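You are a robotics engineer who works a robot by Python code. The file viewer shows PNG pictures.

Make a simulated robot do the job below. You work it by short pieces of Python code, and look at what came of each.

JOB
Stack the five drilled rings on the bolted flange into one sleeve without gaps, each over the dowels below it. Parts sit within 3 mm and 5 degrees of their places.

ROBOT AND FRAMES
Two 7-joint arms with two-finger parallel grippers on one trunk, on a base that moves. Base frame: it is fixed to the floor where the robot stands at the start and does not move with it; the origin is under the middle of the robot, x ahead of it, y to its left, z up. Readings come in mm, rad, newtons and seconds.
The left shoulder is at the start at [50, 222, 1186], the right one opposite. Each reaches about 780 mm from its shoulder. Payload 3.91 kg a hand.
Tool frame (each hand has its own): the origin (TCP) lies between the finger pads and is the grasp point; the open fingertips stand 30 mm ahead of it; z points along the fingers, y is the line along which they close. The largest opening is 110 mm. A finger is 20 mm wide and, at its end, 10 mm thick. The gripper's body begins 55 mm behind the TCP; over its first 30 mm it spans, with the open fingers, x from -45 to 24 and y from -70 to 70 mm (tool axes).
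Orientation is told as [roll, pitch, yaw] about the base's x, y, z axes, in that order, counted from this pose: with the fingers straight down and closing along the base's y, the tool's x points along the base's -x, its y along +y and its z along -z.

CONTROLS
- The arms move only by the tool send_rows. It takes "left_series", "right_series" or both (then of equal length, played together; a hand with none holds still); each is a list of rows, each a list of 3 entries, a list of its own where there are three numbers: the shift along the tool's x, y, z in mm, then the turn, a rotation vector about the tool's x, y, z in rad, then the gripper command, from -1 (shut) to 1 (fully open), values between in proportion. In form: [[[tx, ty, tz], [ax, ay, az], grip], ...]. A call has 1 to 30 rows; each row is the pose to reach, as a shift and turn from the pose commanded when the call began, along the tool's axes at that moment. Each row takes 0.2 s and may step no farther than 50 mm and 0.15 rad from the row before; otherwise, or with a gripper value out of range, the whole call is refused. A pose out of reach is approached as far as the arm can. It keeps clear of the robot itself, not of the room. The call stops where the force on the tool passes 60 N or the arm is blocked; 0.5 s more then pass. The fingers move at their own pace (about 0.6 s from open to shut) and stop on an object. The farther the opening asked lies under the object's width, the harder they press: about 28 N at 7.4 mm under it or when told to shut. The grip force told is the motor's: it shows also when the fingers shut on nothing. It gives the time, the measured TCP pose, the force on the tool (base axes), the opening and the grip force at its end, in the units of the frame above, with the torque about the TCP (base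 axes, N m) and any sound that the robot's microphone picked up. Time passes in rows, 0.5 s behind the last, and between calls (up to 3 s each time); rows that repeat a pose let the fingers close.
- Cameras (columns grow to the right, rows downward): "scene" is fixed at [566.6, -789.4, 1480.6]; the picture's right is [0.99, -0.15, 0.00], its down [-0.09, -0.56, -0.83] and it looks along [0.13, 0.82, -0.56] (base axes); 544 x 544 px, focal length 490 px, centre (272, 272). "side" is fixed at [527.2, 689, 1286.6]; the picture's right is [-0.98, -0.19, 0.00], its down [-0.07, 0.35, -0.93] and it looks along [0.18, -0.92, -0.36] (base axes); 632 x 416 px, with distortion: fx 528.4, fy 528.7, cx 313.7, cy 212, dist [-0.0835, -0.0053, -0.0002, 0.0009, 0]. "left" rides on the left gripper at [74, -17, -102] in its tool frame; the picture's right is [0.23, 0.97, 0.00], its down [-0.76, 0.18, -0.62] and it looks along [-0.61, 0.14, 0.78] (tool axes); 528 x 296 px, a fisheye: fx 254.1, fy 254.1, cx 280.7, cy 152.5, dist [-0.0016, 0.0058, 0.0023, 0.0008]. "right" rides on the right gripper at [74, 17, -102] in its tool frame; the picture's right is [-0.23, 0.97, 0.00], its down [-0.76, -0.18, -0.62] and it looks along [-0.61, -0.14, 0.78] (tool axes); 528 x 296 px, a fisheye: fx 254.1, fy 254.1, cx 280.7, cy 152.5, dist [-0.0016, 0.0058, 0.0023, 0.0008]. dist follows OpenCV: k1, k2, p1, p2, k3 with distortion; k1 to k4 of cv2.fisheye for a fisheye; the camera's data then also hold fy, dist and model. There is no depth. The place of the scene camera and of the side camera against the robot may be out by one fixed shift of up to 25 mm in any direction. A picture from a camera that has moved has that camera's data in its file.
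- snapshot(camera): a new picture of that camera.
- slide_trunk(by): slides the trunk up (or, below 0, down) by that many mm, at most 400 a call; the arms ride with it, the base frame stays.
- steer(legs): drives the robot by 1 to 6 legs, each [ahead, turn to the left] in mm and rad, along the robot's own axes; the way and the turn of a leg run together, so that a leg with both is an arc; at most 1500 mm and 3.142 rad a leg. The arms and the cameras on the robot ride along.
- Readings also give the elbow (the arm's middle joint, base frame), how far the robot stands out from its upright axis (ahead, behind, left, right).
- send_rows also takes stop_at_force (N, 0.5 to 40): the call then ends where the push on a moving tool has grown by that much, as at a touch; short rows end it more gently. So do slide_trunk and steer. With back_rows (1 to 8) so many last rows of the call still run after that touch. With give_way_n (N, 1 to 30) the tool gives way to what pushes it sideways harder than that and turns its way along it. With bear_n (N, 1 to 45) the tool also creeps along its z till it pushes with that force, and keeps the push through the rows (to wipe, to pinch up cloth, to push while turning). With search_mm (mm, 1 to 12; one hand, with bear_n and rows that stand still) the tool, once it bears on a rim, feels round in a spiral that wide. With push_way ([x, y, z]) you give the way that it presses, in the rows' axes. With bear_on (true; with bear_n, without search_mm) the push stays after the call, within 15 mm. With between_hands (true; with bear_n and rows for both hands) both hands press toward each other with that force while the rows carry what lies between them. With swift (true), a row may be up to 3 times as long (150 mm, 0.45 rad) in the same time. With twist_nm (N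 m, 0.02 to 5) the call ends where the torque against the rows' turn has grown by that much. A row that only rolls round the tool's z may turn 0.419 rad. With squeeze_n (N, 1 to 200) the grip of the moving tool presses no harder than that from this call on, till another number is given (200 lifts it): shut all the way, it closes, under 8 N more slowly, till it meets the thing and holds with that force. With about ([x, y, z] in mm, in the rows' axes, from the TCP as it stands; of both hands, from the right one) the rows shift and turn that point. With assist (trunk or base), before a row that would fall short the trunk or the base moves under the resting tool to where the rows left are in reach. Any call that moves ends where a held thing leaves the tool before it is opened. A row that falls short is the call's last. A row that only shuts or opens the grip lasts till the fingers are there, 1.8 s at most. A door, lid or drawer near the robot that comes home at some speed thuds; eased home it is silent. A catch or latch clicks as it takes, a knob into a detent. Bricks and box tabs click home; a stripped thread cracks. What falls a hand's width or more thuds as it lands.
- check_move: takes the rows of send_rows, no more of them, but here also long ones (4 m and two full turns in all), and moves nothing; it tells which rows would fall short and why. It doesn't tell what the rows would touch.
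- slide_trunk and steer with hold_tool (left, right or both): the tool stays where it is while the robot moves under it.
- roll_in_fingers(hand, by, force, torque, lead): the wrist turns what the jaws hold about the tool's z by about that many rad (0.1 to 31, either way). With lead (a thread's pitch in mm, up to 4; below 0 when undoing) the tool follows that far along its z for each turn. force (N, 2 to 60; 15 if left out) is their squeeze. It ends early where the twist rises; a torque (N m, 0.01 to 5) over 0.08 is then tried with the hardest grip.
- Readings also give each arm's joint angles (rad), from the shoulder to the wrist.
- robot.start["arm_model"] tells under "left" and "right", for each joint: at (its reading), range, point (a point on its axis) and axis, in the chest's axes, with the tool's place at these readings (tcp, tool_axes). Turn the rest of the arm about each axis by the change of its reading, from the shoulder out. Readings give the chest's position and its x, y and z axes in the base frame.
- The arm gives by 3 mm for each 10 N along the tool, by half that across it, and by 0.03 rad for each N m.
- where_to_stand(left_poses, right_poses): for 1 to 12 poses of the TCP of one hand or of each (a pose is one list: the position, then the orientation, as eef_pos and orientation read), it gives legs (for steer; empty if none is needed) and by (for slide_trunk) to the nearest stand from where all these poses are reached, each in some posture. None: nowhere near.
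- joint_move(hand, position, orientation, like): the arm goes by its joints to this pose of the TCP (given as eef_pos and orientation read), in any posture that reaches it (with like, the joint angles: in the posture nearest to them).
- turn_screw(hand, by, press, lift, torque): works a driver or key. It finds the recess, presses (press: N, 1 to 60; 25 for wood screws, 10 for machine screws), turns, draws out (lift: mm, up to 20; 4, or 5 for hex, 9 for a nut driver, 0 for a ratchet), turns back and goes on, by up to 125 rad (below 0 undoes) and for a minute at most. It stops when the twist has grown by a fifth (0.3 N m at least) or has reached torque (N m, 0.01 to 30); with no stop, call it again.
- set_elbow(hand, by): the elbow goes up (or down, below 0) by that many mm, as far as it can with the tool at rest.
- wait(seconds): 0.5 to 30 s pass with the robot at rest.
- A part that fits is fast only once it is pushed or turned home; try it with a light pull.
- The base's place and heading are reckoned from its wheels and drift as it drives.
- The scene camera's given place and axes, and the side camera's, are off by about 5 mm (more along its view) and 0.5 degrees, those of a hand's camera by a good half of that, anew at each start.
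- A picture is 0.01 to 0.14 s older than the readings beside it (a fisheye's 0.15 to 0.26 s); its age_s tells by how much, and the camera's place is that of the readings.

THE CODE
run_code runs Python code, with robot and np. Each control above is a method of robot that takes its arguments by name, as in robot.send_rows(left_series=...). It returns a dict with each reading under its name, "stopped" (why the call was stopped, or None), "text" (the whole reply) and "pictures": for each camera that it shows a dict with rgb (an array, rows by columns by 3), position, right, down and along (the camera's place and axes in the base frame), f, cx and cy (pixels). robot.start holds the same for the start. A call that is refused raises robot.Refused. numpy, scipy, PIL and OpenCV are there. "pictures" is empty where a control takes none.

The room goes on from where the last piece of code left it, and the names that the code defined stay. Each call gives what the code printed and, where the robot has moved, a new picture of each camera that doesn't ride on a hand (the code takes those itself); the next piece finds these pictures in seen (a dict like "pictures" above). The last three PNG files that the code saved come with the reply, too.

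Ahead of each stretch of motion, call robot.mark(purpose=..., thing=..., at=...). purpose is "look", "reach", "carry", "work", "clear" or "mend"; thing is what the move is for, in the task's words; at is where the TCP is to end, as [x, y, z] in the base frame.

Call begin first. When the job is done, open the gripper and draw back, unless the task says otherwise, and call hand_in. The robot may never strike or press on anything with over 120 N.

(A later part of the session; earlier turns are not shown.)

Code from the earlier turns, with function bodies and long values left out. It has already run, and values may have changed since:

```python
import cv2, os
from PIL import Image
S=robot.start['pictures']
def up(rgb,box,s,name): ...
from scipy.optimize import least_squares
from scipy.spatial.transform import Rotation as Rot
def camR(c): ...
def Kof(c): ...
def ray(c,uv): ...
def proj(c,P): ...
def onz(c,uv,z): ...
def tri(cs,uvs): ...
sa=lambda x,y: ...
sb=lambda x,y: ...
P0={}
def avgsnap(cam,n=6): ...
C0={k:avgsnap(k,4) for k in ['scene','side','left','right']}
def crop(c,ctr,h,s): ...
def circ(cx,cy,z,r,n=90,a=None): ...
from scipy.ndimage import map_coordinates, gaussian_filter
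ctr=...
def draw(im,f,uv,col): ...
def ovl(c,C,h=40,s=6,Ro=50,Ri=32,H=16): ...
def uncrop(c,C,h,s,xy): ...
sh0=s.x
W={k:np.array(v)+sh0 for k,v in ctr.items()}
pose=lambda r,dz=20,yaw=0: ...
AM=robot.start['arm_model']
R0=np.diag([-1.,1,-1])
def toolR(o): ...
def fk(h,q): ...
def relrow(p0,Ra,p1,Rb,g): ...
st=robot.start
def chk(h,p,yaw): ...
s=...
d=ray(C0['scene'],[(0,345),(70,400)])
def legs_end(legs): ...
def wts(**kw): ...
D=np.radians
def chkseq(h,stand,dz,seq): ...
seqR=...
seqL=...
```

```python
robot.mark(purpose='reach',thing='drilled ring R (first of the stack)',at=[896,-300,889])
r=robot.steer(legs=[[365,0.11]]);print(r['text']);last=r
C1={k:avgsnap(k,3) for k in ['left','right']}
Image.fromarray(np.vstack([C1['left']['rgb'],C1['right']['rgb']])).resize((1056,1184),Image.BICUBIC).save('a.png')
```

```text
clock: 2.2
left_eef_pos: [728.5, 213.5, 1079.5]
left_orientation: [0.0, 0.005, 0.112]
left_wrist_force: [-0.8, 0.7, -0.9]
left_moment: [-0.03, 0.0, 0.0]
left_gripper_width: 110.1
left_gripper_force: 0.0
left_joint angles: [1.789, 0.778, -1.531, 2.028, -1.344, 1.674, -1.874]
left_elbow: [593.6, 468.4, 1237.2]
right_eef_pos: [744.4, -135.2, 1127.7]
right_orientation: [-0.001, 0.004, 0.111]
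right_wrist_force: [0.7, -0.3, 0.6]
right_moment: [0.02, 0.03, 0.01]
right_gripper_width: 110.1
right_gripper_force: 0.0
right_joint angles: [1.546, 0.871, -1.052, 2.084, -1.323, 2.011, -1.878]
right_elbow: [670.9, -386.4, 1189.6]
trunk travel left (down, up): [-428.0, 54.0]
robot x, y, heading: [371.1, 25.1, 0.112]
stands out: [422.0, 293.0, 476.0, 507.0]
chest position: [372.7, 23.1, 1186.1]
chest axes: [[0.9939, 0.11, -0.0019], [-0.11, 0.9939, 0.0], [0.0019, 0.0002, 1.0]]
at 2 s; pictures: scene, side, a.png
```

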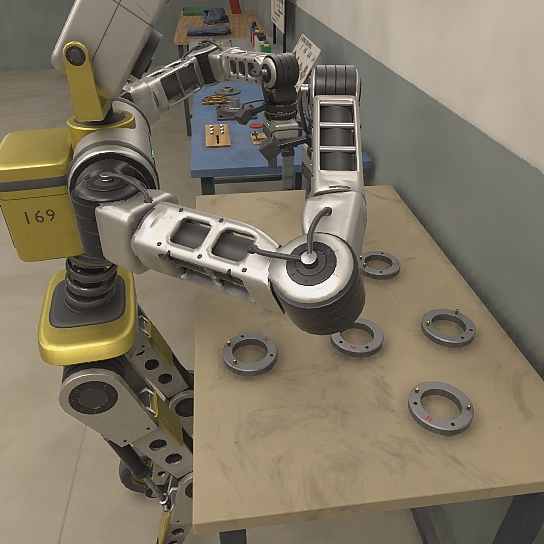

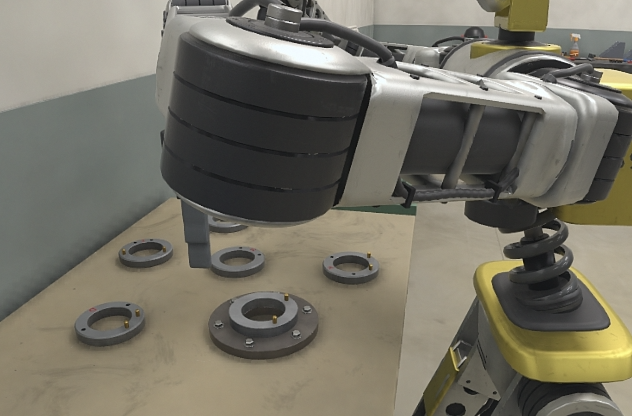

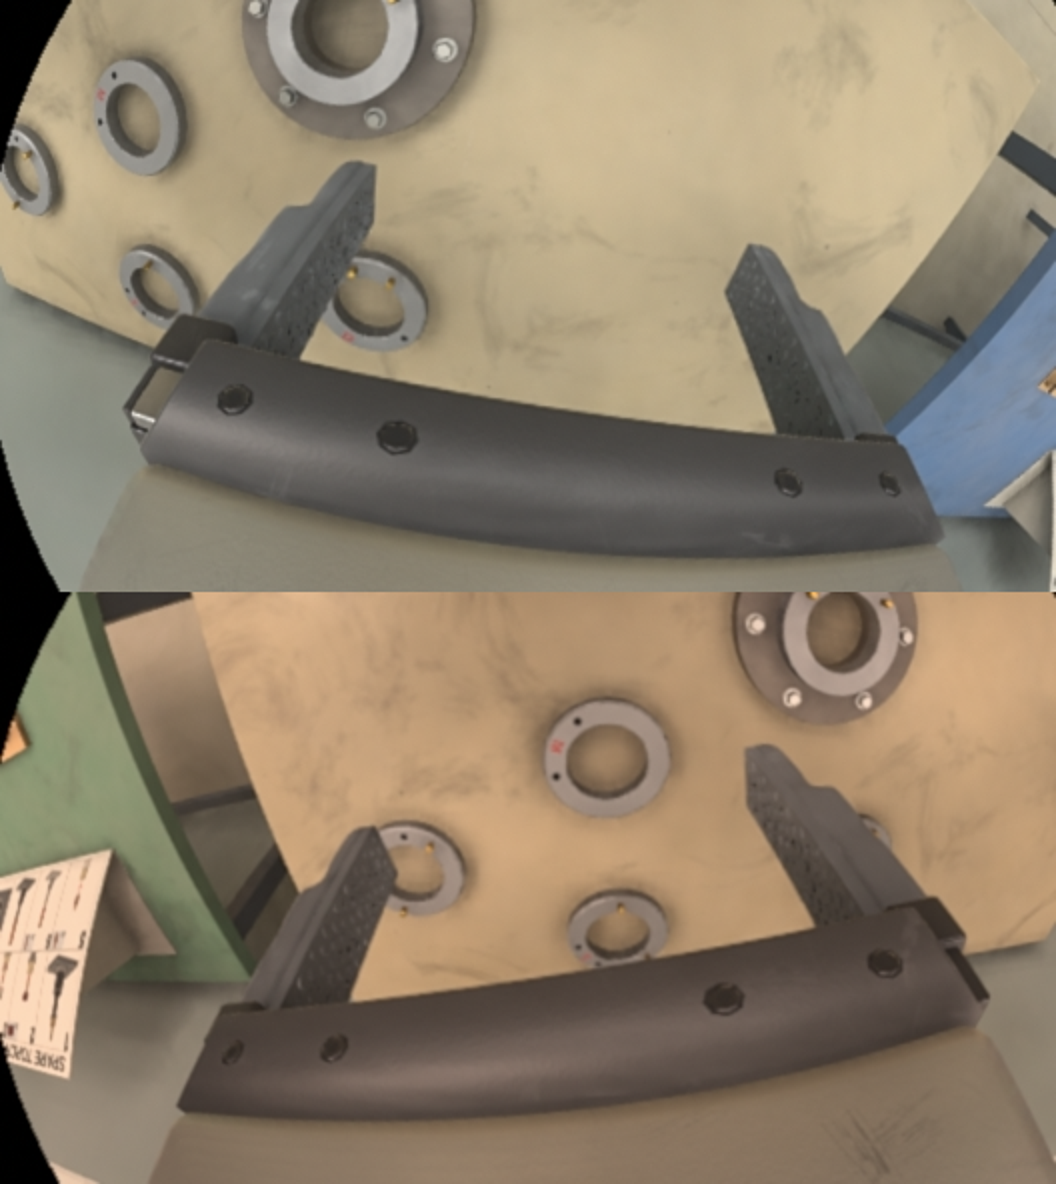

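```python
from scipy.interpolate import BSpline
def cur(h,r=None):
    r=r or last; return np.array(r[h+'_eef_pos'],float),toolR(r[h+'_orientation'])
def yawof(R): return Rot.from_matrix(R@R0).as_euler('xyz')[2]
def dense(p0,o0,wps,g0,blend=35):
    # wps: [x,y,z,yaw(deg),grip]; rounded polyline in (pos, roll,pitch,yaw, grip)
    pts=[np.r_[p0,o0,g0]]+[np.r_[w[:3],(w[5:7] if len(w)>5 else [0,0]),D(w[3]),w[4]] for w in wps]
    pts[0][5]+=2*np.pi*np.round((pts[1][5]-pts[0][5])/(2*np.pi))
    out=[pts[0]]
    for i in range(1,len(pts)-1):
        a,b,c=pts[i-1:i+2];la=np.linalg.norm((b-a)[:3]);lc=np.linalg.norm((c-b)[:3])
        A=b+(a-b)*min(.5,blend/max(la,1e-6));Cc=b+(c-b)*min(.5,blend/max(lc,1e-6))
        out+=list(np.linspace(out[-1],A,30)[1:])
        out+=[(1-t)**2*A+2*t*(1-t)*b+t*t*Cc for t in np.linspace(0,1,30)[1:]]
    out+=list(np.linspace(out[-1],pts[-1],30)[1:]);return np.array(out)
def cost(dn,vs,ws):
    d=np.diff(dn,axis=0);return np.r_[0,np.cumsum(np.maximum(np.linalg.norm(d[:,:3],axis=1)/vs,np.linalg.norm(d[:,3:6],axis=1)/ws)+1e-9)]
def prof(n):
    v=np.minimum(1,np.minimum((np.arange(n)+.7)/2.5,(np.arange(n)[::-1]+.5)/3));return np.cumsum(v)/v.sum(),v.sum()/v.max()
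grip={'left':1.,'right':1.}
def plan(vs=44,ws=.135,nmin=2,blend=35,**hw):
    dn={h:dense(cur(h)[0],last[h+'_orientation'],w,grip[h],blend) for h,w in hw.items()}
    cs={h:cost(dn[h],vs,ws) for h in dn};L=max(c[-1] for c in cs.values());n=nmin
    while prof(n)[1]<L:n+=1
    out={}
    for h in dn:
        s=prof(n)[0]*cs[h][-1];X=np.array([np.interp(s,cs[h],dn[h][:,j]) for j in range(7)]).T
        p,R=cur(h);out[h+'_series']=[relrow(p,R,x[:3],toolR(x[3:6]),np.clip(x[6],-1,1)) for x in X]
    return out
def brief(r,hs=('left','right')):
    print('t',r['clock'],'stopped:',r['stopped'],{k:v for k,v in r.items() if 'sound' in k or 'mean' in k})
    for h in hs: print(' ',h,r[h+'_eef_pos'],r[h+'_orientation'],'F',r[h+'_wrist_force'],'M',r[h+'_moment'],'w',r[h+'_gripper_width'],r[h+'_gripper_force'],'q',r[h+'_joint angles'])
    print('  chest',r['chest position'])
def send(rows,check=True,**kw):
    global last
    if check:
        t=robot.check_move(**rows)['text']
        if 'every row' not in t: print('NOT SENT',t);return None
    r=robot.send_rows(**rows,**kw);last=r
    for k,v in rows.items(): grip[k.split('_')[0]]=v[-1][2]
    brief(r,[k.split('_')[0] for k in rows]);return r
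# where the hand cameras now put the rings
c=C1['right'];print('M',onz(c,[(577/2-.25,(721-592)/2-.25),(556/2-.25,(776-592)/2-.25)],871.3)-[P0['M_h1']+sh0,P0['M_h2']+sh0]);print('R',onz(c,[(404/2-.25,(836-592)/2-.25)],871.3)-[P0['R_h1']+sh0])
c=C1['left'];print('M',onz(c,[(114/2-.25,75/2-.25),(100/2-.25,122/2-.25)],871.3)-[P0['M_h1']+sh0,P0['M_h2']+sh0]);print('G',onz(c,[(403/2-.25,338/2-.25)],871.3)-[P0['G_h1']+sh0])
rows=plan(right=[[893,-297,1010,-105,1],[896,-299,960,-118,1]],left=[[885,255,1045,15,1]])
print(len(rows['right_series']))
robot.mark(purpose='reach',thing='drilled ring R',at=[896,-299,960])
send(rows)
views=[]
def look(h,tag,n=3):
    c=avgsnap(h,n);c['tcp']=cur(h);c['hand']=h;c['tag']=tag;views.append(c);return c
for h in C1: C1[h].update(tcp=cur(h,r),hand=h,tag='start');views.append(C1[h])
a=look('right','overR');b=look('left','wait1')
Image.fromarray(np.vstack([b['rgb'],a['rgb']])).resize((1056,1184),Image.BICUBIC).save('a.png')
```

```text
M [[11.37309696  5.75044641  0.10466583]
 [11.37531292  5.98100286 -0.21076406]]
R [[11.95364919  6.8908238  -0.10746736]]
M [[15.31241821  9.71312536  0.10466583]
 [15.97258752  9.57817367 -0.21076406]]
G [[13.46674091  8.83822779  1.9765385 ]]
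19
t 6.4 stopped: None {}
  right [893.4, -299.1, 960.6] [-0.002, 0.004, -2.063] F [-0.6, 0.1, -0.7] M [-0.01, -0.01, 0.02] w 110.1 0.0 q [1.41, 1.058, -1.456, 1.457, -1.642, 1.536, -0.572]
  left [883.6, 253.9, 1045.7] [-0.004, -0.002, 0.256] F [0.7, 0.8, -0.3] M [0.0, 0.01, 0.01] w 110.1 0.0 q [1.682, 0.545, -1.585, 1.307, -1.489, 1.634, -2.229]
  chest [370.5, 23.2, 1185.4]
at 6 s; pictures: scene, side, a.png
```

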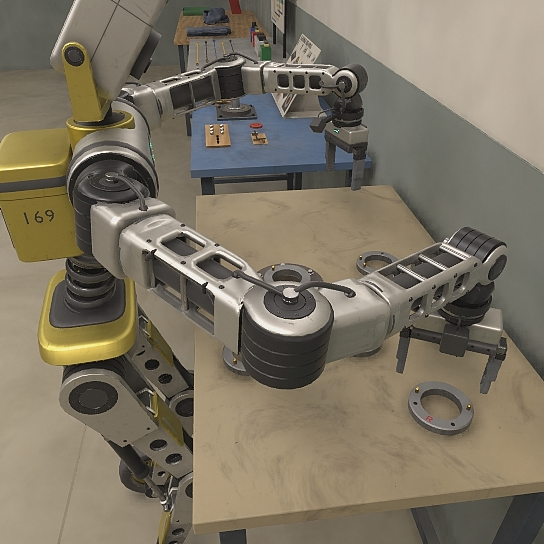

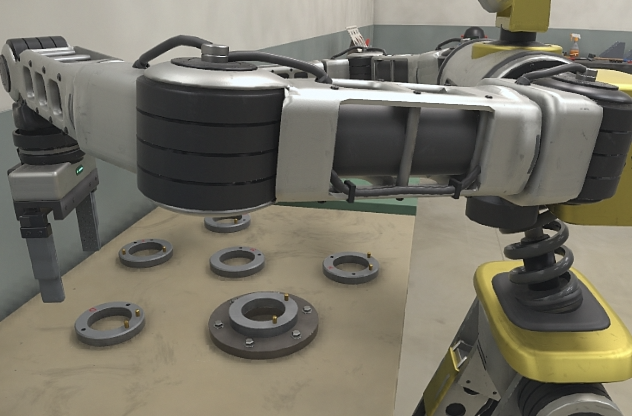

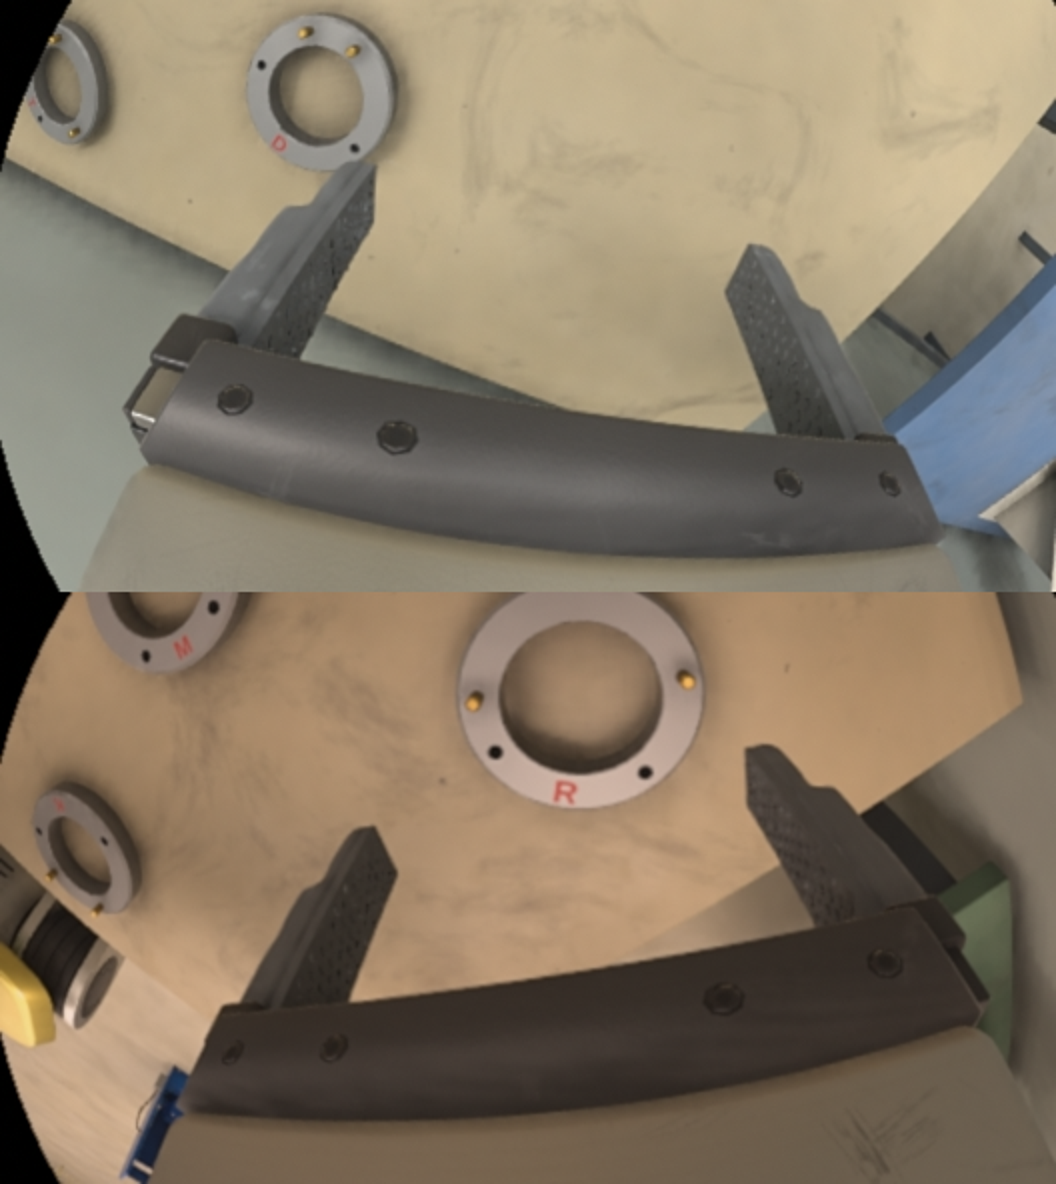

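```python
ANG={'F':dict(d=[-50,50],h=[]),'R':dict(h=[-50,50],d=[-84.5,115.5]),'G':dict(h=[-80,80],d=[178.5,223.5]),'T':dict(h=[-22.5,22.5],d=[99.7,229.7]),'K':dict(h=[-65,65],d=[115.6,185.6]),'M':dict(h=[-35,35],d=[])}
YAW={'F':178.3,'R':220.3,'G':-21.65,'T':-55.05,'K':38.55,'M':243.9}
DIM=dict(Rp=40.8,Ri=31.7,Ro=49.,H=15.)
POSE={k:np.r_[W[k][:2]+[12.5,7],W[k][2],D(YAW[k])] for k in W}
def rpts(p,r,a,dz=0):
    a=np.array(a,float);L=np.c_[r*np.cos(a+p[3]),r*np.sin(a+p[3]),np.full(len(a),dz)]
    if len(p)>4: L=L@Rot.from_rotvec([p[4],p[5],0]).as_matrix().T
    return L+p[:3]
def gmask(h,w=110):
    m=np.ones((296,528),np.uint8)
    if h=='right':
        polys=[[(170,1100),(215,1002),(250,995),(300,885),(355,822),(380,822),(402,872),(355,995),(806,918),(740,805),(740,740),(780,738),(840,785),(910,895),(945,895),(1000,1000),(1056,1184),(140,1184)]]
        polys=[(np.array(p)-[0,592])/2 for p in polys]
    else:
        polys=[np.array([(120,410),(150,345),(180,312),(200,310),(275,205),(350,156),(380,160),(380,225),(305,355),(770,428),(720,290),(745,240),(770,242),(830,310),(875,430),(902,432),(950,540),(990,592),(70,592)])/2]
    for p in polys: cv2.fillPoly(m,[p.round().astype(np.int32)],0)
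    return cv2.erode(m,np.ones((5,5),np.uint8),borderValue=0)
GM={h:gmask(h) for h in ['left','right']}
FULL=cv2.erode(np.ones((296,528),np.uint8),np.ones((5,5),np.uint8),borderValue=0)
def okpx(c,uv):
    m=c.get('mask',GM.get(c.get('hand')));uv=np.atleast_2d(uv);Hh,Ww=c['rgb'].shape[:2]
    i=np.round(uv).astype(int);ok=(i[:,0]>2)&(i[:,0]<Ww-3)&(i[:,1]>2)&(i[:,1]<Hh-3)
    if m is not None: ok[ok]=m[i[ok,1],i[ok,0]]>0
    return ok
def samp(c,uv):
    if 'fl' not in c: c['fl']=[c['rgb'][...,k].astype(float) for k in range(3)]
    return np.stack([map_coordinates(f,[uv[...,1],uv[...,0]],order=3,mode='nearest') for f in c['fl']],-1)
def edges(c,p,r,dz=0,rng=2.,n=72,thr=5,a=None):
    if a is None:a=np.linspace(0,2*np.pi,n,endpoint=False)
    uv=proj(c,rpts(p,r,a,dz));t=proj(c,rpts(p,r,a+.01,dz))-uv;t/=np.linalg.norm(t,axis=1,keepdims=True);nn=np.c_[t[:,1],-t[:,0]]
    s=np.arange(-rng-.5,rng+.51,.1);v=samp(c,uv[:,None]+nn[:,None]*s[None,:,None])
    g=np.linalg.norm(v[:,10:]-v[:,:-10],axis=2)/1.73;s=s[5:-5];i=g.argmax(1)
    q=uv+nn*s[i][:,None];ok=(i>0)&(i<len(s)-1)&(g.max(1)>thr)&okpx(c,q)
    return a[ok],q[ok],nn[ok]
def blob(c,P,kind,rad_mm=6.):
    uv=proj(c,P)[0];sc=c['f']/np.linalg.norm(P-c['position']);rad=max(3,rad_mm*sc)
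    if not okpx(c,uv)[0]: return None
    im=c['rgb'].astype(float);yy,xx=np.mgrid[:im.shape[0],:im.shape[1]]
    f=-im.mean(2) if kind=='h' else (im[...,0]+im[...,1]-2*im[...,2])/(im.sum(2)+30)
    for it in range(4):
        m=np.hypot(xx-uv[0],yy-uv[1])<rad;v=f[m];lo=np.percentile(v,35);hi=v.max()
        if hi-lo<(25 if kind=='h' else .1): return None
        w=np.clip((v-lo)/(hi-lo)-.4,0,.35);uv=np.array([(w*xx[m]).sum(),(w*yy[m]).sum()])/w.sum()
    return uv if okpx(c,uv+np.array([[0,0],[1,0],[-1,0],[0,1],[0,-1]])*rad*.4).all() else None
DZ=5.
def measure(c,k,p,rng=2.,rad=6.,outer=True):
    ob=[]
    a,q,n=edges(c,p,DIM['Ri'],0,rng);ob.append(('i',a,q,n))
    if outer:
        a=np.linspace(0,2*np.pi,72,endpoint=False);P=rpts(p,DIM['Ro'],a);v=c['position']-P;nr=(P-p[:3])/DIM['Ro']
        a=a[(v*nr).sum(1)/np.linalg.norm(v,axis=1)<-.03]
        if len(a): a,q,n=edges(c,p,DIM['Ro'],-1.2,rng,a=a);ob.append(('o',a,q,n))
    for t in 'hd':
        for an in ANG[k][t]:
            uv=blob(c,rpts(p,DIM['Rp'],[D(an)],DZ if t=='d' else 0)[0],t,rad)
            if uv is not None: ob.append((t,np.array([D(an)]),uv[None],None))
    return ob
WT=dict(i=.5,o=.35,h=2,d=.7)
def resid(c,p,ob,dim=None):
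    dim=dim or DIM;out=[np.zeros(0)]
    for t,a,q,n in ob:
        if len(a)==0: continue
        r,dz={'i':(dim['Ri'],0),'o':(dim['Ro'],-1.2),'O':(dim['Ro'],0),'h':(dim['Rp'],0),'d':(dim['Rp'],DZ)}[t]
        e=proj(c,rpts(p,r,a,dz))-q
        out.append(WT.get(t,.5)*((e*n).sum(1) if n is not None else e.ravel()))
    return np.concatenate(out)
def coarse(c,k,p,span=8):
    # grid search on edge strength
    im=c['rgb'].astype(float);g=np.sqrt(sum(cv2.Sobel(im[...,j],-1,1,0)**2+cv2.Sobel(im[...,j],-1,0,1)**2 for j in range(3)));g=gaussian_filter(np.sqrt(g),.7)
    a=np.linspace(0,2*np.pi,48,endpoint=False);best=(-1,p);dark=gaussian_filter(im.mean(2),3)-gaussian_filter(im.mean(2),1)
    for dx in np.arange(-span,span+.1,1):
        for dy in np.arange(-span,span+.1,1):
            q=p.copy();q[:2]+=[dx,dy];uv=proj(c,np.vstack([rpts(q,DIM['Ri'],a),rpts(q,DIM['Ro'],a,-1)]));ok=okpx(c,uv)
            if ok.sum()<20: continue
            s=map_coordinates(g,[uv[ok,1],uv[ok,0]],order=1).mean()
            if ANG[k]['h']:
                uv=proj(c,rpts(q,DIM['Rp'],D(ANG[k]['h'])));s+=.04*map_coordinates(dark,[uv[:,1],uv[:,0]],order=1).mean()
            if s>best[0]:best=(s,q)
    return best[1]
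def fit1(c,k,p,free=(0,1,3),span=8,outer=True):
    p=np.array(p,float)
    if span:p=coarse(c,k,p,span)
    free=list(free)
    for rng in (3,2,1.5):
        ob=measure(c,k,p,rng,outer=outer)
        def f(x):
            q=p.copy();q[free]=x;return np.r_[resid(c,q,ob),1e-3*(x-p[free])]
        s=least_squares(f,p[free],loss='soft_l1',f_scale=.2);p[free]=s.x
    return p,ob,np.sqrt(np.mean(s.fun**2))
def show(c,p,ob,size=480):
    uv=proj(c,rpts(p,DIM['Ro'],np.linspace(0,6.28,40)));h=int(np.ptp(uv,axis=0).max()/2+8);s=max(2,int(np.ceil(size/(2*h))))
    im,f=crop(c,(uv.max(0)+uv.min(0))/2,h,s);a=np.linspace(0,2*np.pi,36,endpoint=False)+.04
    for t,_,q,_ in ob: draw(im,f,q,(255,255,0) if t!='d' else (0,0,255))
    draw(im,f,proj(c,rpts(p,DIM['Ri'],a)),(0,255,0));draw(im,f,proj(c,rpts(p,DIM['Ro'],a,-1.2)),(255,0,0));draw(im,f,proj(c,rpts(p,DIM['Ri'],a,-DIM['H'])),(0,255,255))
    for t,an,q,_ in ob:
        if t in 'hd': draw(im,f,proj(c,rpts(p,DIM['Rp'],an,DZ*(t=='d'))),(255,0,0))
    return cv2.resize(im,(size,size),interpolation=cv2.INTER_AREA)
def tile(ims,name,nc=3):
    ims=list(ims)
    nc=min(nc,len(ims))
    while len(ims)%nc: ims.append(np.zeros_like(ims[0]))
    Image.fromarray(np.vstack([np.hstack(ims[i:i+nc]) for i in range(0,len(ims),nc)])).save(name)
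pp=lambda p:np.r_[p[:3],np.degrees(p[3:])].round(2).tolist()
ims=[]
for vi,ks in [(0,'MFG'),(1,'MFTR'),(2,'RMK'),(3,'GT')]:
    c=views[vi];c['obs']={}
    for k in ks:
        p,ob,e=fit1(c,k,POSE[k]);p2,ob,e2=fit1(c,k,p,(0,1,2,3),0);c['obs'][k]=ob;print(vi,c['hand'],k,pp(p),round(e,2),pp(p2),round(e2,2));ims.append(show(c,p2,ob,400))
tile(ims,'a.png',4)
up(views[2]['rgb'],(215,0,365,115),8,'b.png')
for c in views: print(c['tcp'][1].T@(c['position']-c['tcp'][0]),(camR(c)@c['tcp'][1]).round(4).tolist())
```

```text
0 left M [827.95, -107.13, 871.34, 244.0] 0.16 [827.41, -106.13, 872.38, 244.0] 0.15
0 left F [726.88, 73.87, 884.84, 179.16] 0.18 [724.91, 75.88, 890.23, 179.85] 0.1
0 left G [947.76, 122.25, 869.74, -21.7] 0.17 [947.83, 122.23, 869.68, -21.68] 0.17
1 right M [823.78, -111.04, 871.34, 244.0] 0.24 [824.87, -110.95, 868.73, 243.56] 0.24
1 right F [723.04, 69.33, 884.84, 178.8] 0.13 [722.96, 69.09, 885.27, 178.76] 0.13
1 right T [1003.7, -112.61, 871.14, -54.25] 0.17 [1005.96, -112.69, 868.47, -53.92] 0.15
1 right R [906.66, -292.51, 871.84, 220.61] 0.28 [910.01, -294.29, 867.15, 221.3] 0.22
2 right R [911.58, -290.2, 871.84, 220.44] 0.26 [911.27, -290.7, 870.04, 220.47] 0.25
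2 right M [828.84, -109.62, 871.34, 243.12] 0.29 [827.41, -108.46, 869.45, 244.12] 0.26
2 right K [628.14, -125.86, 871.54, 38.49] 0.2 [623.58, -124.06, 868.71, 38.41] 0.15
3 left G [942.18, 119.58, 869.74, -20.78] 0.21 [941.04, 120.53, 872.27, -20.57] 0.19
3 left T [1004.34, -111.66, 871.14, -55.56] 0.28 [1003.94, -111.0, 871.74, -55.64] 0.28
[  74.16696129  -16.06828436 -101.73043837] [[0.228, 0.9737, 0.0004], [-0.759, 0.178, -0.6263], [-0.6099, 0.1425, 0.7796]]
[  75.08762765   16.8748297  -102.01739213] [[-0.2278, 0.9737, -0.001], [-0.7617, -0.1788, -0.6228], [-0.6066, -0.1411, 0.7824]]
[  72.19139968   17.69884509 -102.34765603] [[-0.2278, 0.9737, 0.0001], [-0.7614, -0.178, -0.6234], [-0.607, -0.1421, 0.7819]]
[  74.36291462  -16.34444796 -101.48436308] [[0.2298, 0.9732, 0.0013], [-0.7608, 0.1805, -0.6234], [-0.607, 0.1423, 0.7819]]
at 6 s; pictures: a.png, b.png
```

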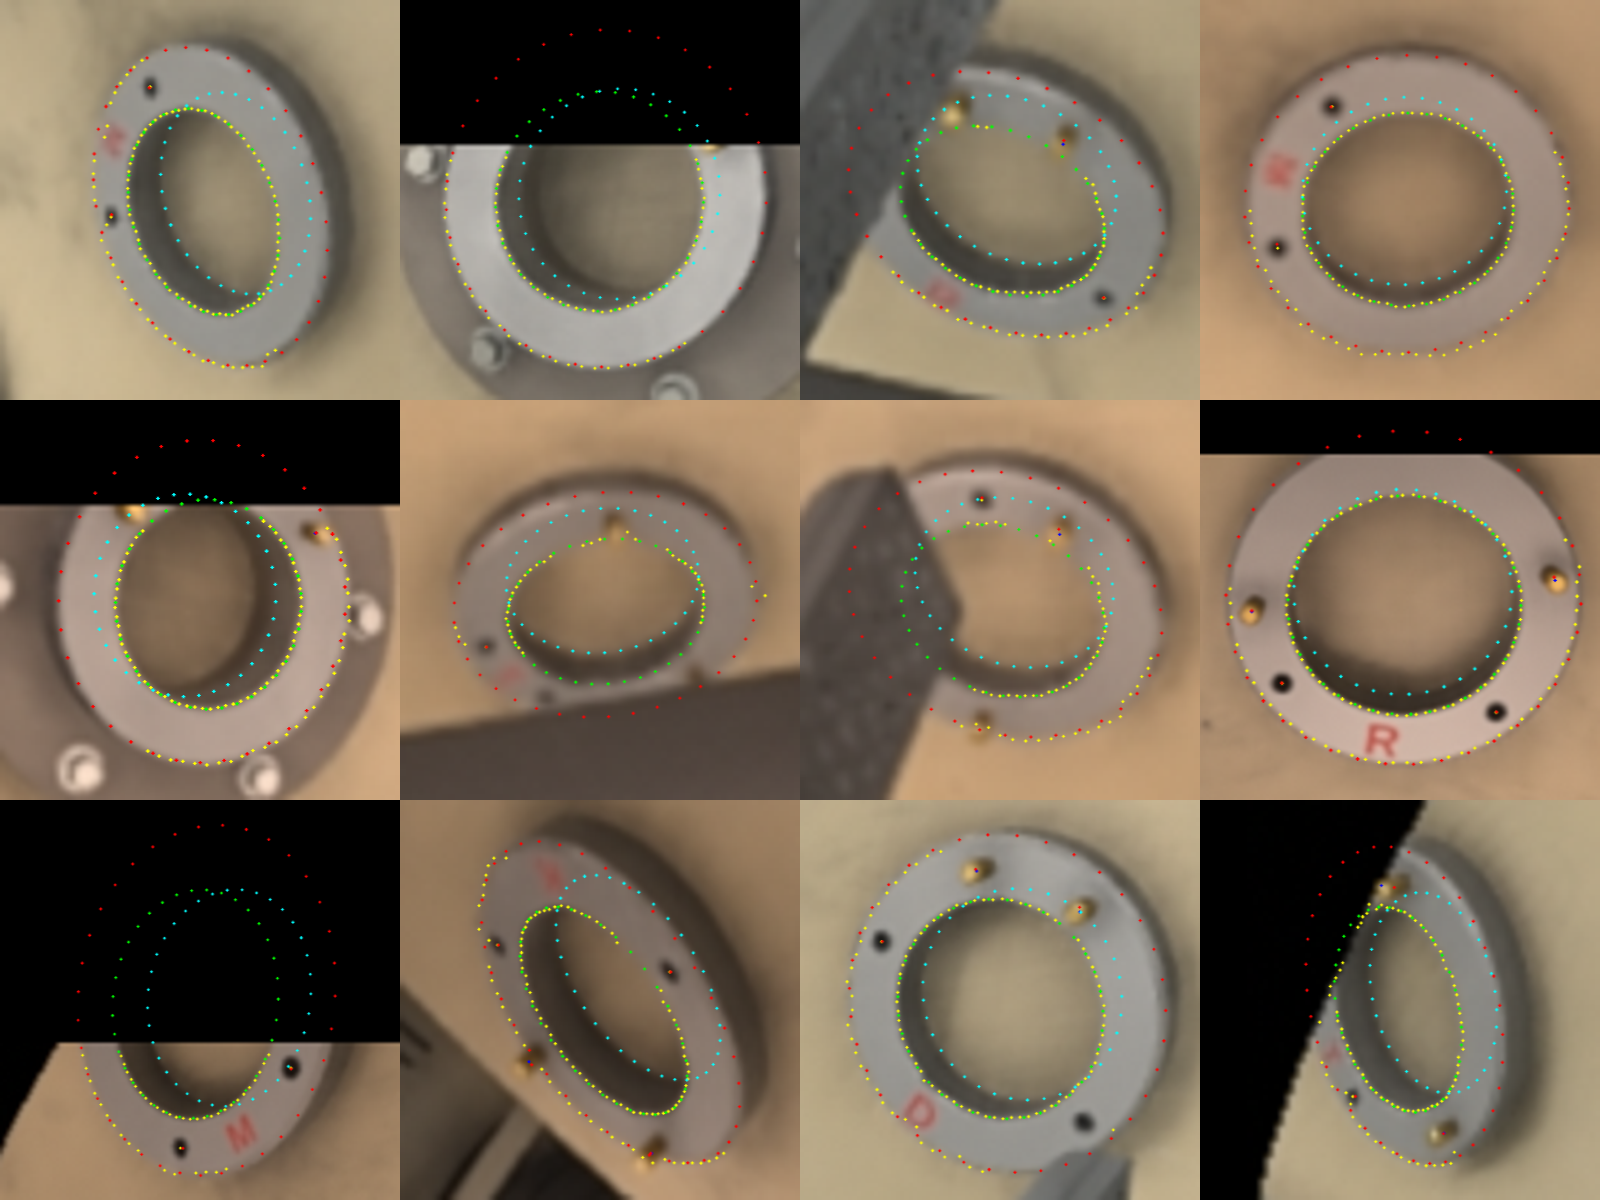

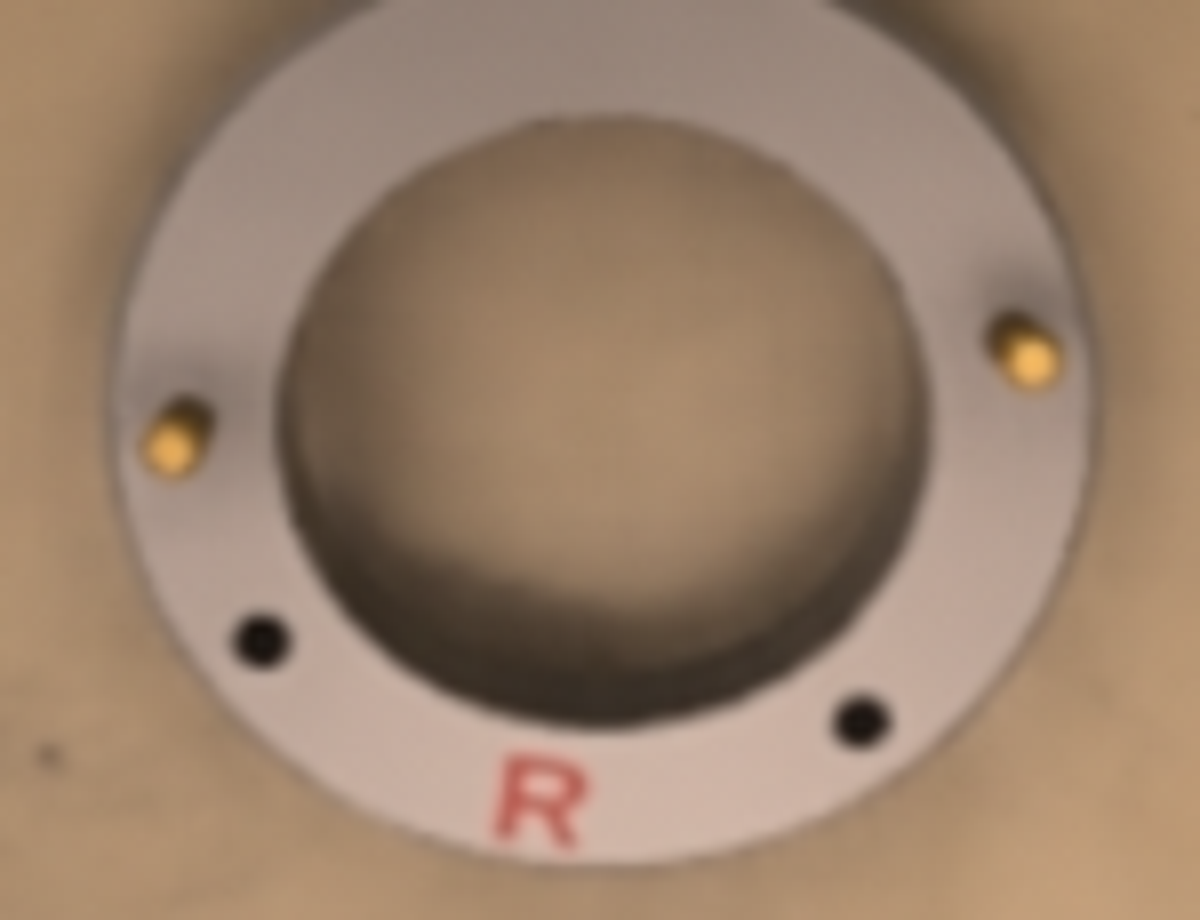

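```python
NOM={}
for h in ['left','right']:
    p,R=cur(h,st);NOM[h]=(R.T@(S[h]['position']-p),camR(S[h])@R);print(h,NOM[h][0])
for i in range(4):
    c=avgsnap('right',1);c['hand']='right';p,ob,e=fit1(c,'R',[911.5,-290.3,871,D(220.4)],span=3);print(c['position'],c['along'],pp(p),[o[2].round(2).tolist() for o in ob if o[0]=='h'])
print(views[2]['position'],[o[2].round(2).tolist() for o in views[2]['obs']['R'] if o[0]=='h'])
def toolcam(h,c,x=np.zeros(6)):
    d=dict(c);sg=1 if h=='right' else -1
    R=np.array([[-.2278*sg,.9737,0],[-.7613,-.1781*sg,-.6235],[-.6071,-.142*sg,.7819]])@Rot.from_rotvec(x[3:]).as_matrix().T
    d.update(position=np.array([74,17*sg,-102.])+x[:3],right=R[0],down=R[1],along=R[2]);return d
ims=[]
for c in (views[2],views[3]):
    t=toolcam(c['hand'],c)
    for sy in (-1,1):
        im,f=crop(t,proj(t,[0,55*sy,15])[0],30,10)
        L=[np.linspace([-10,55*sy,30],[10,55*sy,30],11),np.linspace([-10,55*sy,30],[-10,55*sy,-10],21),np.linspace([10,55*sy,30],[10,55*sy,-10],21),np.linspace([10,55*sy,30],[10,65*sy,30],6)]
        draw(im,f,proj(t,np.vstack(L)),(0,255,0));ims.append(im)
tile(ims,'a.png',2)
```

```text
left [  73.71706315  -17.12888293 -102.58292241]
right [  73.0178635    17.92898213 -101.98212201]
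[ 943.1 -244.3 1063.2] [-0.4119 -0.4643 -0.784 ] [911.44, -290.43, 871.0, 220.48] [[[247.24, 79.68]], [[322.2, 89.79]]]
[ 943.1 -244.3 1063.2] [-0.4119 -0.4643 -0.784 ] [911.45, -290.43, 871.0, 220.48] [[[247.25, 79.67]], [[322.2, 89.79]]]
[ 943.1 -244.3 1063.2] [-0.4119 -0.4643 -0.784 ] [911.43, -290.42, 871.0, 220.48] [[[247.25, 79.68]], [[322.2, 89.79]]]
[ 943.1 -244.3 1063.2] [-0.4119 -0.4643 -0.784 ] [911.46, -290.44, 871.0, 220.48] [[[247.24, 79.67]], [[322.2, 89.79]]]
[ 943.1 -244.3 1063.2] [[[247.25, 79.67]], [[322.2, 89.79]]]
at 6 s; pictures: a.png
```

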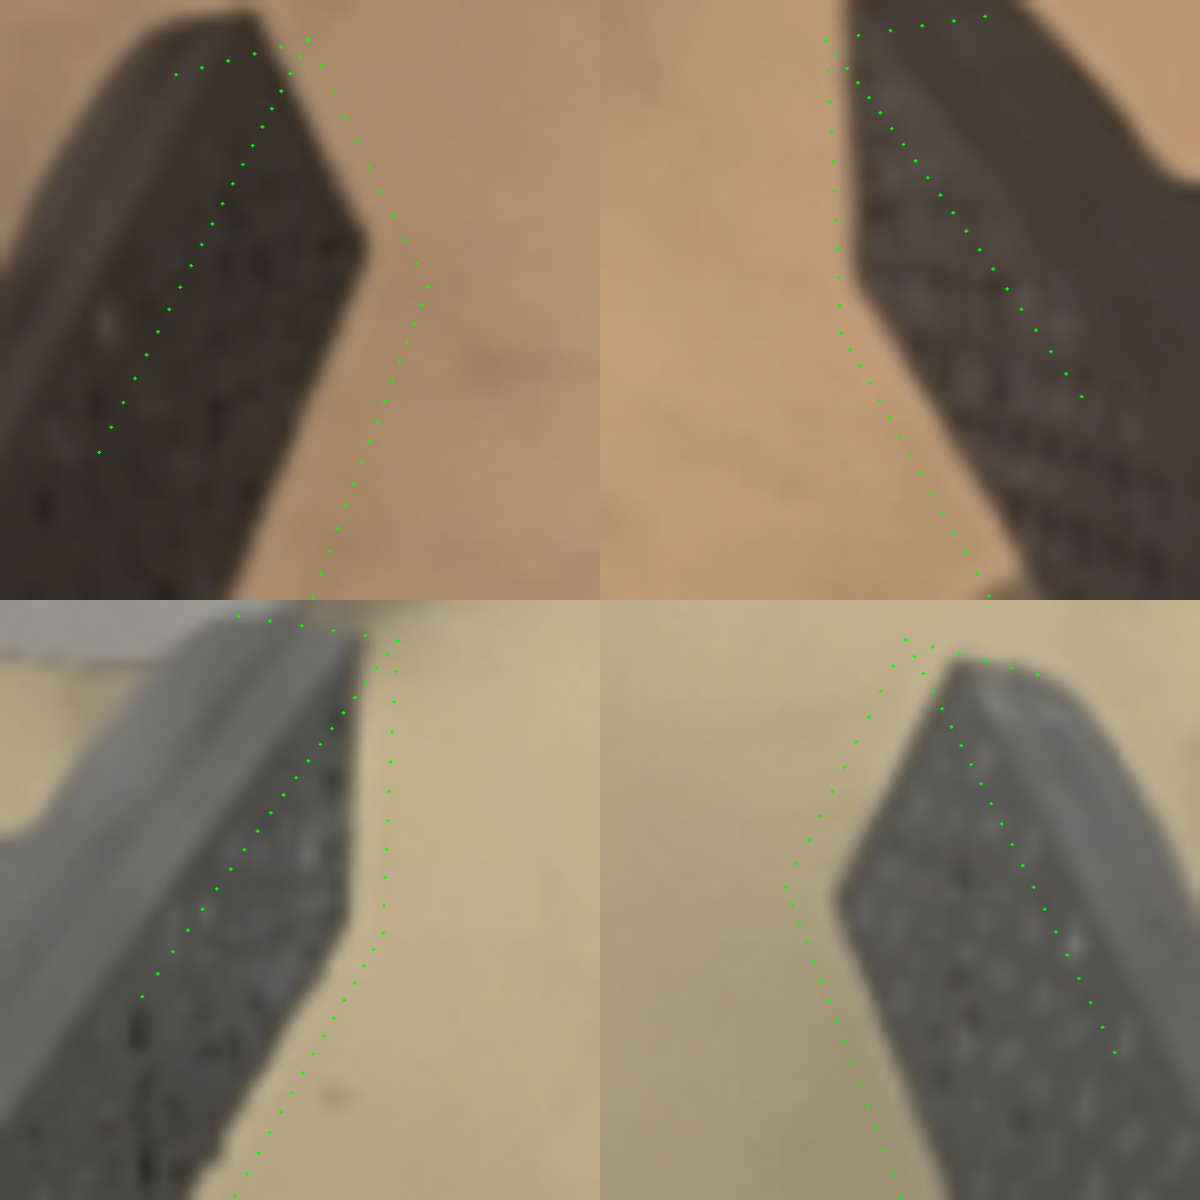

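```python
FC={}
for c,pts in ((views[2],{(10,-1):(254,10),(-10,-1):(370,245),(-10,1):(257,280)}),(views[3],{(10,-1):(363,36),(-10,-1):(348,317),(10,1):(353,58),(-10,1):(233,297)})):
    t=toolcam(c['hand'],c);FC[c['hand']]={k:uncrop(t,[0,55*k[1],15],30,10,v) for k,v in pts.items()}
FC['right'][(10,1)]=np.array([372.6,76.5])
def lineedges(t,A,B,n=12,rng=2):
    P=np.linspace(A,B,n);uv=proj(t,P);d=proj(t,P+.01*(np.array(B)-A))-uv;d/=np.linalg.norm(d,axis=1,keepdims=True);nn=np.c_[d[:,1],-d[:,0]]
    s=np.arange(-rng-.5,rng+.51,.1);v=samp(t,uv[:,None]+nn[:,None]*s[None,:,None]);g=np.linalg.norm(v[:,10:]-v[:,:-10],axis=2);s=s[5:-5]
    return P,uv+nn*s[g.argmax(1)][:,None],nn
FE={};X={}
for c in (views[2],views[3]):
    h=c['hand']
    s=least_squares(lambda x:np.r_[np.concatenate([proj(toolcam(h,c,x[:6]),[k[0],k[1]*x[6],30])[0]-v for k,v in FC[h].items()])/.5,x[:3]/2,x[3:6]/.004],np.r_[np.zeros(6),56]);print(h,s.x.round(4),s.fun.round(1));X[h]=s.x[:6];w=s.x[6]
    t=toolcam(h,c,X[h]);L=[]
    for sy in (-1,1):
        L+=[lineedges(t,[-8,sy*w,30],[8,sy*w,30],8),lineedges(t,[-10,sy*w,26],[-10,sy*w,-14],14),lineedges(t,[10,sy*(w+1.5),30],[10,sy*(w+4),30],3)]
    P,q,n=[np.vstack(z) for z in zip(*L)];P[:,1]-=np.sign(P[:,1])*(w-55);FE[h]=(P,q,n)
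def viewcam(c,x=None,d=np.zeros(6),tcp=None):
    if 'hand' in c:
        h=c['hand'];t=toolcam(h,c,X[h] if x is None else x);p,R=tcp or c['tcp2']
        R=Rot.from_rotvec(d[3:]).as_matrix()@R;Rc=camR(t)@R.T
        t.update(position=p+d[:3]+R@t['position'],right=Rc[0],down=Rc[1],along=Rc[2]);return t
    t=dict(c);Rc=camR(c)@Rot.from_rotvec(d[3:]).as_matrix().T
    t.update(position=c['position']+d[:3],right=Rc[0],down=Rc[1],along=Rc[2]);return t
def settcp(c):
    h=c['hand'];t=toolcam(h,c);R=camR(c).T@camR(t);p=c['position']-R@np.array([73.6,17.2*(1 if h=='right' else -1),-102.1]);c['tcpcam']=(p,R)
    c['tcp2']=((p+c['tcp'][0])/2,Rot.from_matrix([R,c['tcp'][1]]).mean().as_matrix())
for c in views:settcp(c)
fixed=[C0['scene'],C0['side']]
for c in fixed:
    c['obs']={}
    for k in 'FRGTKM':
        p,ob,e=fit1(c,k,np.r_[ctr[k],D(YAW[k])],span=3);c['obs'][k]=ob
    c['d']=np.r_[sh0+[13,8,0],0,0,0]
DOFF={k:0. for k in 'RGTK'};GEO=dict(zF=14.,w=57.,tip=30.,zt=870.5)
def withoff(k,ob,off): return [(t,a+(off if t=='d' else 0),q,n) for t,a,q,n in ob]
def flange(k,ob): return [(('O' if t=='o' else t),a,q,n) for t,a,q,n in ob] if k=='F' else ob
def bundle(vs):
    keys=sorted({k for c in vs for k in c['obs']})
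    x0=np.r_[X['left'],X['right'],DIM['Rp'],DIM['Ri'],DIM['Ro'],GEO['zt'],GEO['zF'],GEO['w'],GEO['tip'],DIM['H'],[DOFF[k] for k in 'RGTK'],np.concatenate([POSE[k][[0,1,3]] for k in keys]),np.concatenate([c.get('d',np.zeros(6)) for c in vs])]
    n0=24;n1=n0+3*len(keys)
    def zof(k,x): return x[15]+(x[16] if k=='F' else 0 if len(k)==1 else x[16]+x[19]*('RGTKM'.index(k[0])+1))
    def f(x):
        Xs={'left':x[:6],'right':x[6:12]};dim=dict(Rp=x[12],Ri=x[13],Ro=x[14]);off=dict(zip('RGTK',x[20:24]));out=[]
        po={k:np.r_[x[n0+3*i:n0+3*i+2],zof(k,x),x[n0+3*i+2]] for i,k in enumerate(keys)};pri=[]
        for j,c in enumerate(vs):
            d=x[n1+6*j:n1+6*j+6];t=viewcam(c,Xs.get(c.get('hand')),d)
            for k,ob in c['obs'].items(): out.append(resid(t,po[k],flange(k,withoff(k,ob,off.get(k[0],0))),dim)/.3)
            pri+=[d[:3]/.5,d[3:]/.0012] if 'hand' in c else [d[:3]/30,d[3:]/.01]
        for h in Xs:
            P,q,n=FE[h];P=P.copy();P[:,1]+=np.sign(P[:,1])*(x[17]-55);P[:,2]+=x[18]-30
            out.append(((proj(toolcam(h,S[h],Xs[h]),P)-q)*n).sum(1)/.8);pri+=[Xs[h][:3]/2,Xs[h][3:]/.004]
        r=np.concatenate(out);r=np.sign(r)*np.sqrt(2*(np.sqrt(1+r*r)-1))
        return np.r_[r,np.concatenate(pri),(x[18]-30)/1,(x[19]-15)/2]
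    s=least_squares(f,x0,x_scale='jac');x=s.x;sd=np.sqrt(np.diag(np.linalg.pinv(s.jac.T@s.jac)))
    X['left'],X['right']=x[:6],x[6:12];DIM.update(Rp=x[12],Ri=x[13],Ro=x[14],H=x[19]);GEO.update(zt=x[15],zF=x[16],w=x[17],tip=x[18]);DOFF.update(zip('RGTK',x[20:24]))
    for i,k in enumerate(keys): POSE[k]=np.r_[x[n0+3*i:n0+3*i+2],zof(k,x),x[n0+3*i+2]];print(k,pp(POSE[k]))
    for j,c in enumerate(vs): c['d']=x[n1+6*j:n1+6*j+6];print(' view',c.get('hand'),c.get('tag'),pp(c['d']))
    print('X',pp(X['left']),pp(X['right']),'sd',pp(sd[6:12]));print('Rp Ri Ro zt zF w tip H',x[12:20].round(2),sd[12:20].round(2),'doff',np.degrees(x[20:24]).round(2),'rms',np.sqrt(np.mean(s.fun**2)))
bundle(views+fixed)
def intool(c,p):
    t,R=c['tcp2'];d=c.get('d',np.zeros(6));R=Rot.from_rotvec(d[3:]).as_matrix()@R;return R.T@(p[:3]-t-d[:3])
print(intool(views[2],POSE['R']),views[2]['tcp2'][0])
```

```text
right [-2.13640e+00  7.65500e-01 -1.93990e+00 -3.00000e-04 -2.10000e-03
 -2.00000e-04  5.79488e+01] [-0.5 -1.1  0.5  1.1  0.8 -0.5 -0.7  0.8 -1.1  0.4 -1.  -0.1 -0.5 -0. ]
left [ 7.75000e-01 -8.07700e-01 -1.41340e+00  1.70000e-03 -5.00000e-04
 -2.10000e-03  5.85746e+01] [-0.3 -0.6  0.2  1.1  0.1 -0.5 -0.1  0.1  0.4 -0.4 -0.7  0.4 -0.1 -0.5]
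F [724.91, 71.72, 885.03, 179.25]
G [944.17, 120.25, 871.05, -20.55]
K [623.84, -125.81, 871.05, 38.67]
M [826.58, -109.31, 871.05, 244.35]
R [910.93, -291.7, 871.05, 220.72]
T [1006.95, -110.47, 871.05, -55.19]
 view left start [-1.36, -1.02, -0.1, -0.07, 0.07, -0.06]
 view right start [0.02, 0.39, 0.08, 0.03, 0.02, 0.01]
 view right overR [-0.19, 0.22, -0.03, 0.02, 0.02, -0.01]
 view left wait1 [1.52, 0.41, 0.06, 0.07, -0.07, 0.07]
 view None None [8.44, 14.85, -0.05, 0.12, 0.31, 0.63]
 view None None [-0.66, 11.2, -1.21, 0.17, -0.07, 0.18]
X [0.01, -0.98, 0.64, -0.03, -0.1, -0.14] [-2.45, 0.92, -1.94, 0.02, 0.12, -0.13] sd [0.46, 0.22, 0.94, 0.06, 0.09, 0.08]
Rp Ri Ro zt zF w tip H [ 40.71  31.77  49.02 871.05  13.98  57.8   30.38  15.  ] [0.08 0.05 0.09 1.08 0.15 0.27 0.84 2.  ] doff [-0.55 -1.34  0.22 -0.86] rms 0.5582205889148486
[15.02797181 12.19540853 89.66681199] [ 893.28609099 -299.83221744  960.71715044]
at 6 s; pictures: none, as the robot has not moved
```

```python
def usebest(h,c):
    p,R=c['tcp2'];last[h+'_eef_pos']=list(p);last[h+'_orientation']=list(Rot.from_matrix(R@R0).as_euler('xyz'))
def look(h,tag,n=3):
    c=avgsnap(h,n);c['tcp']=cur(h);c['hand']=h;c['tag']=tag;c['obs']={};settcp(c);views.append(c);print('look',tag,len(views)-1,'cam-tcp diff',(c['tcpcam'][0]-c['tcp'][0]).round(1));usebest(h,c);return c
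usebest('right',views[2])
g=POSE['R'];robot.mark(purpose='reach',thing='drilled ring R',at=[g[0],g[1],890])
send(plan(vs=24,right=[[g[0],g[1],925,-118.2,1],[g[0],g[1],890,-118.2,1]]))
c=look('right','atR');t=viewcam(c);p,ob,e=fit1(t,'R',POSE['R'],(0,1,2,3),4);c['obs']['R']=ob;print(pp(p),e,intool(c,p))
tile([show(t,p,ob,800)],'a.png');up(c['rgb'],(0,0,528,296),2,'b.png')
```

```text
t 7.9 stopped: None {}
  right [912.1, -290.2, 889.1] [0.004, -0.001, -2.061] F [-0.1, 0.0, 0.4] M [-0.01, 0.02, 0.01] w 110.1 0.0 q [1.29, 0.951, -1.491, 1.312, -1.695, 1.386, -0.604]
  chest [370.5, 23.2, 1185.4]
look atR 4 cam-tcp diff [ 0.  -0.4  0.4]
[912.82, -291.22, 870.19, 220.69] 0.1955481829825425 [-0.38579546  0.92629661 19.12656263]
at 8 s; pictures: scene, side, a.png, b.png
```

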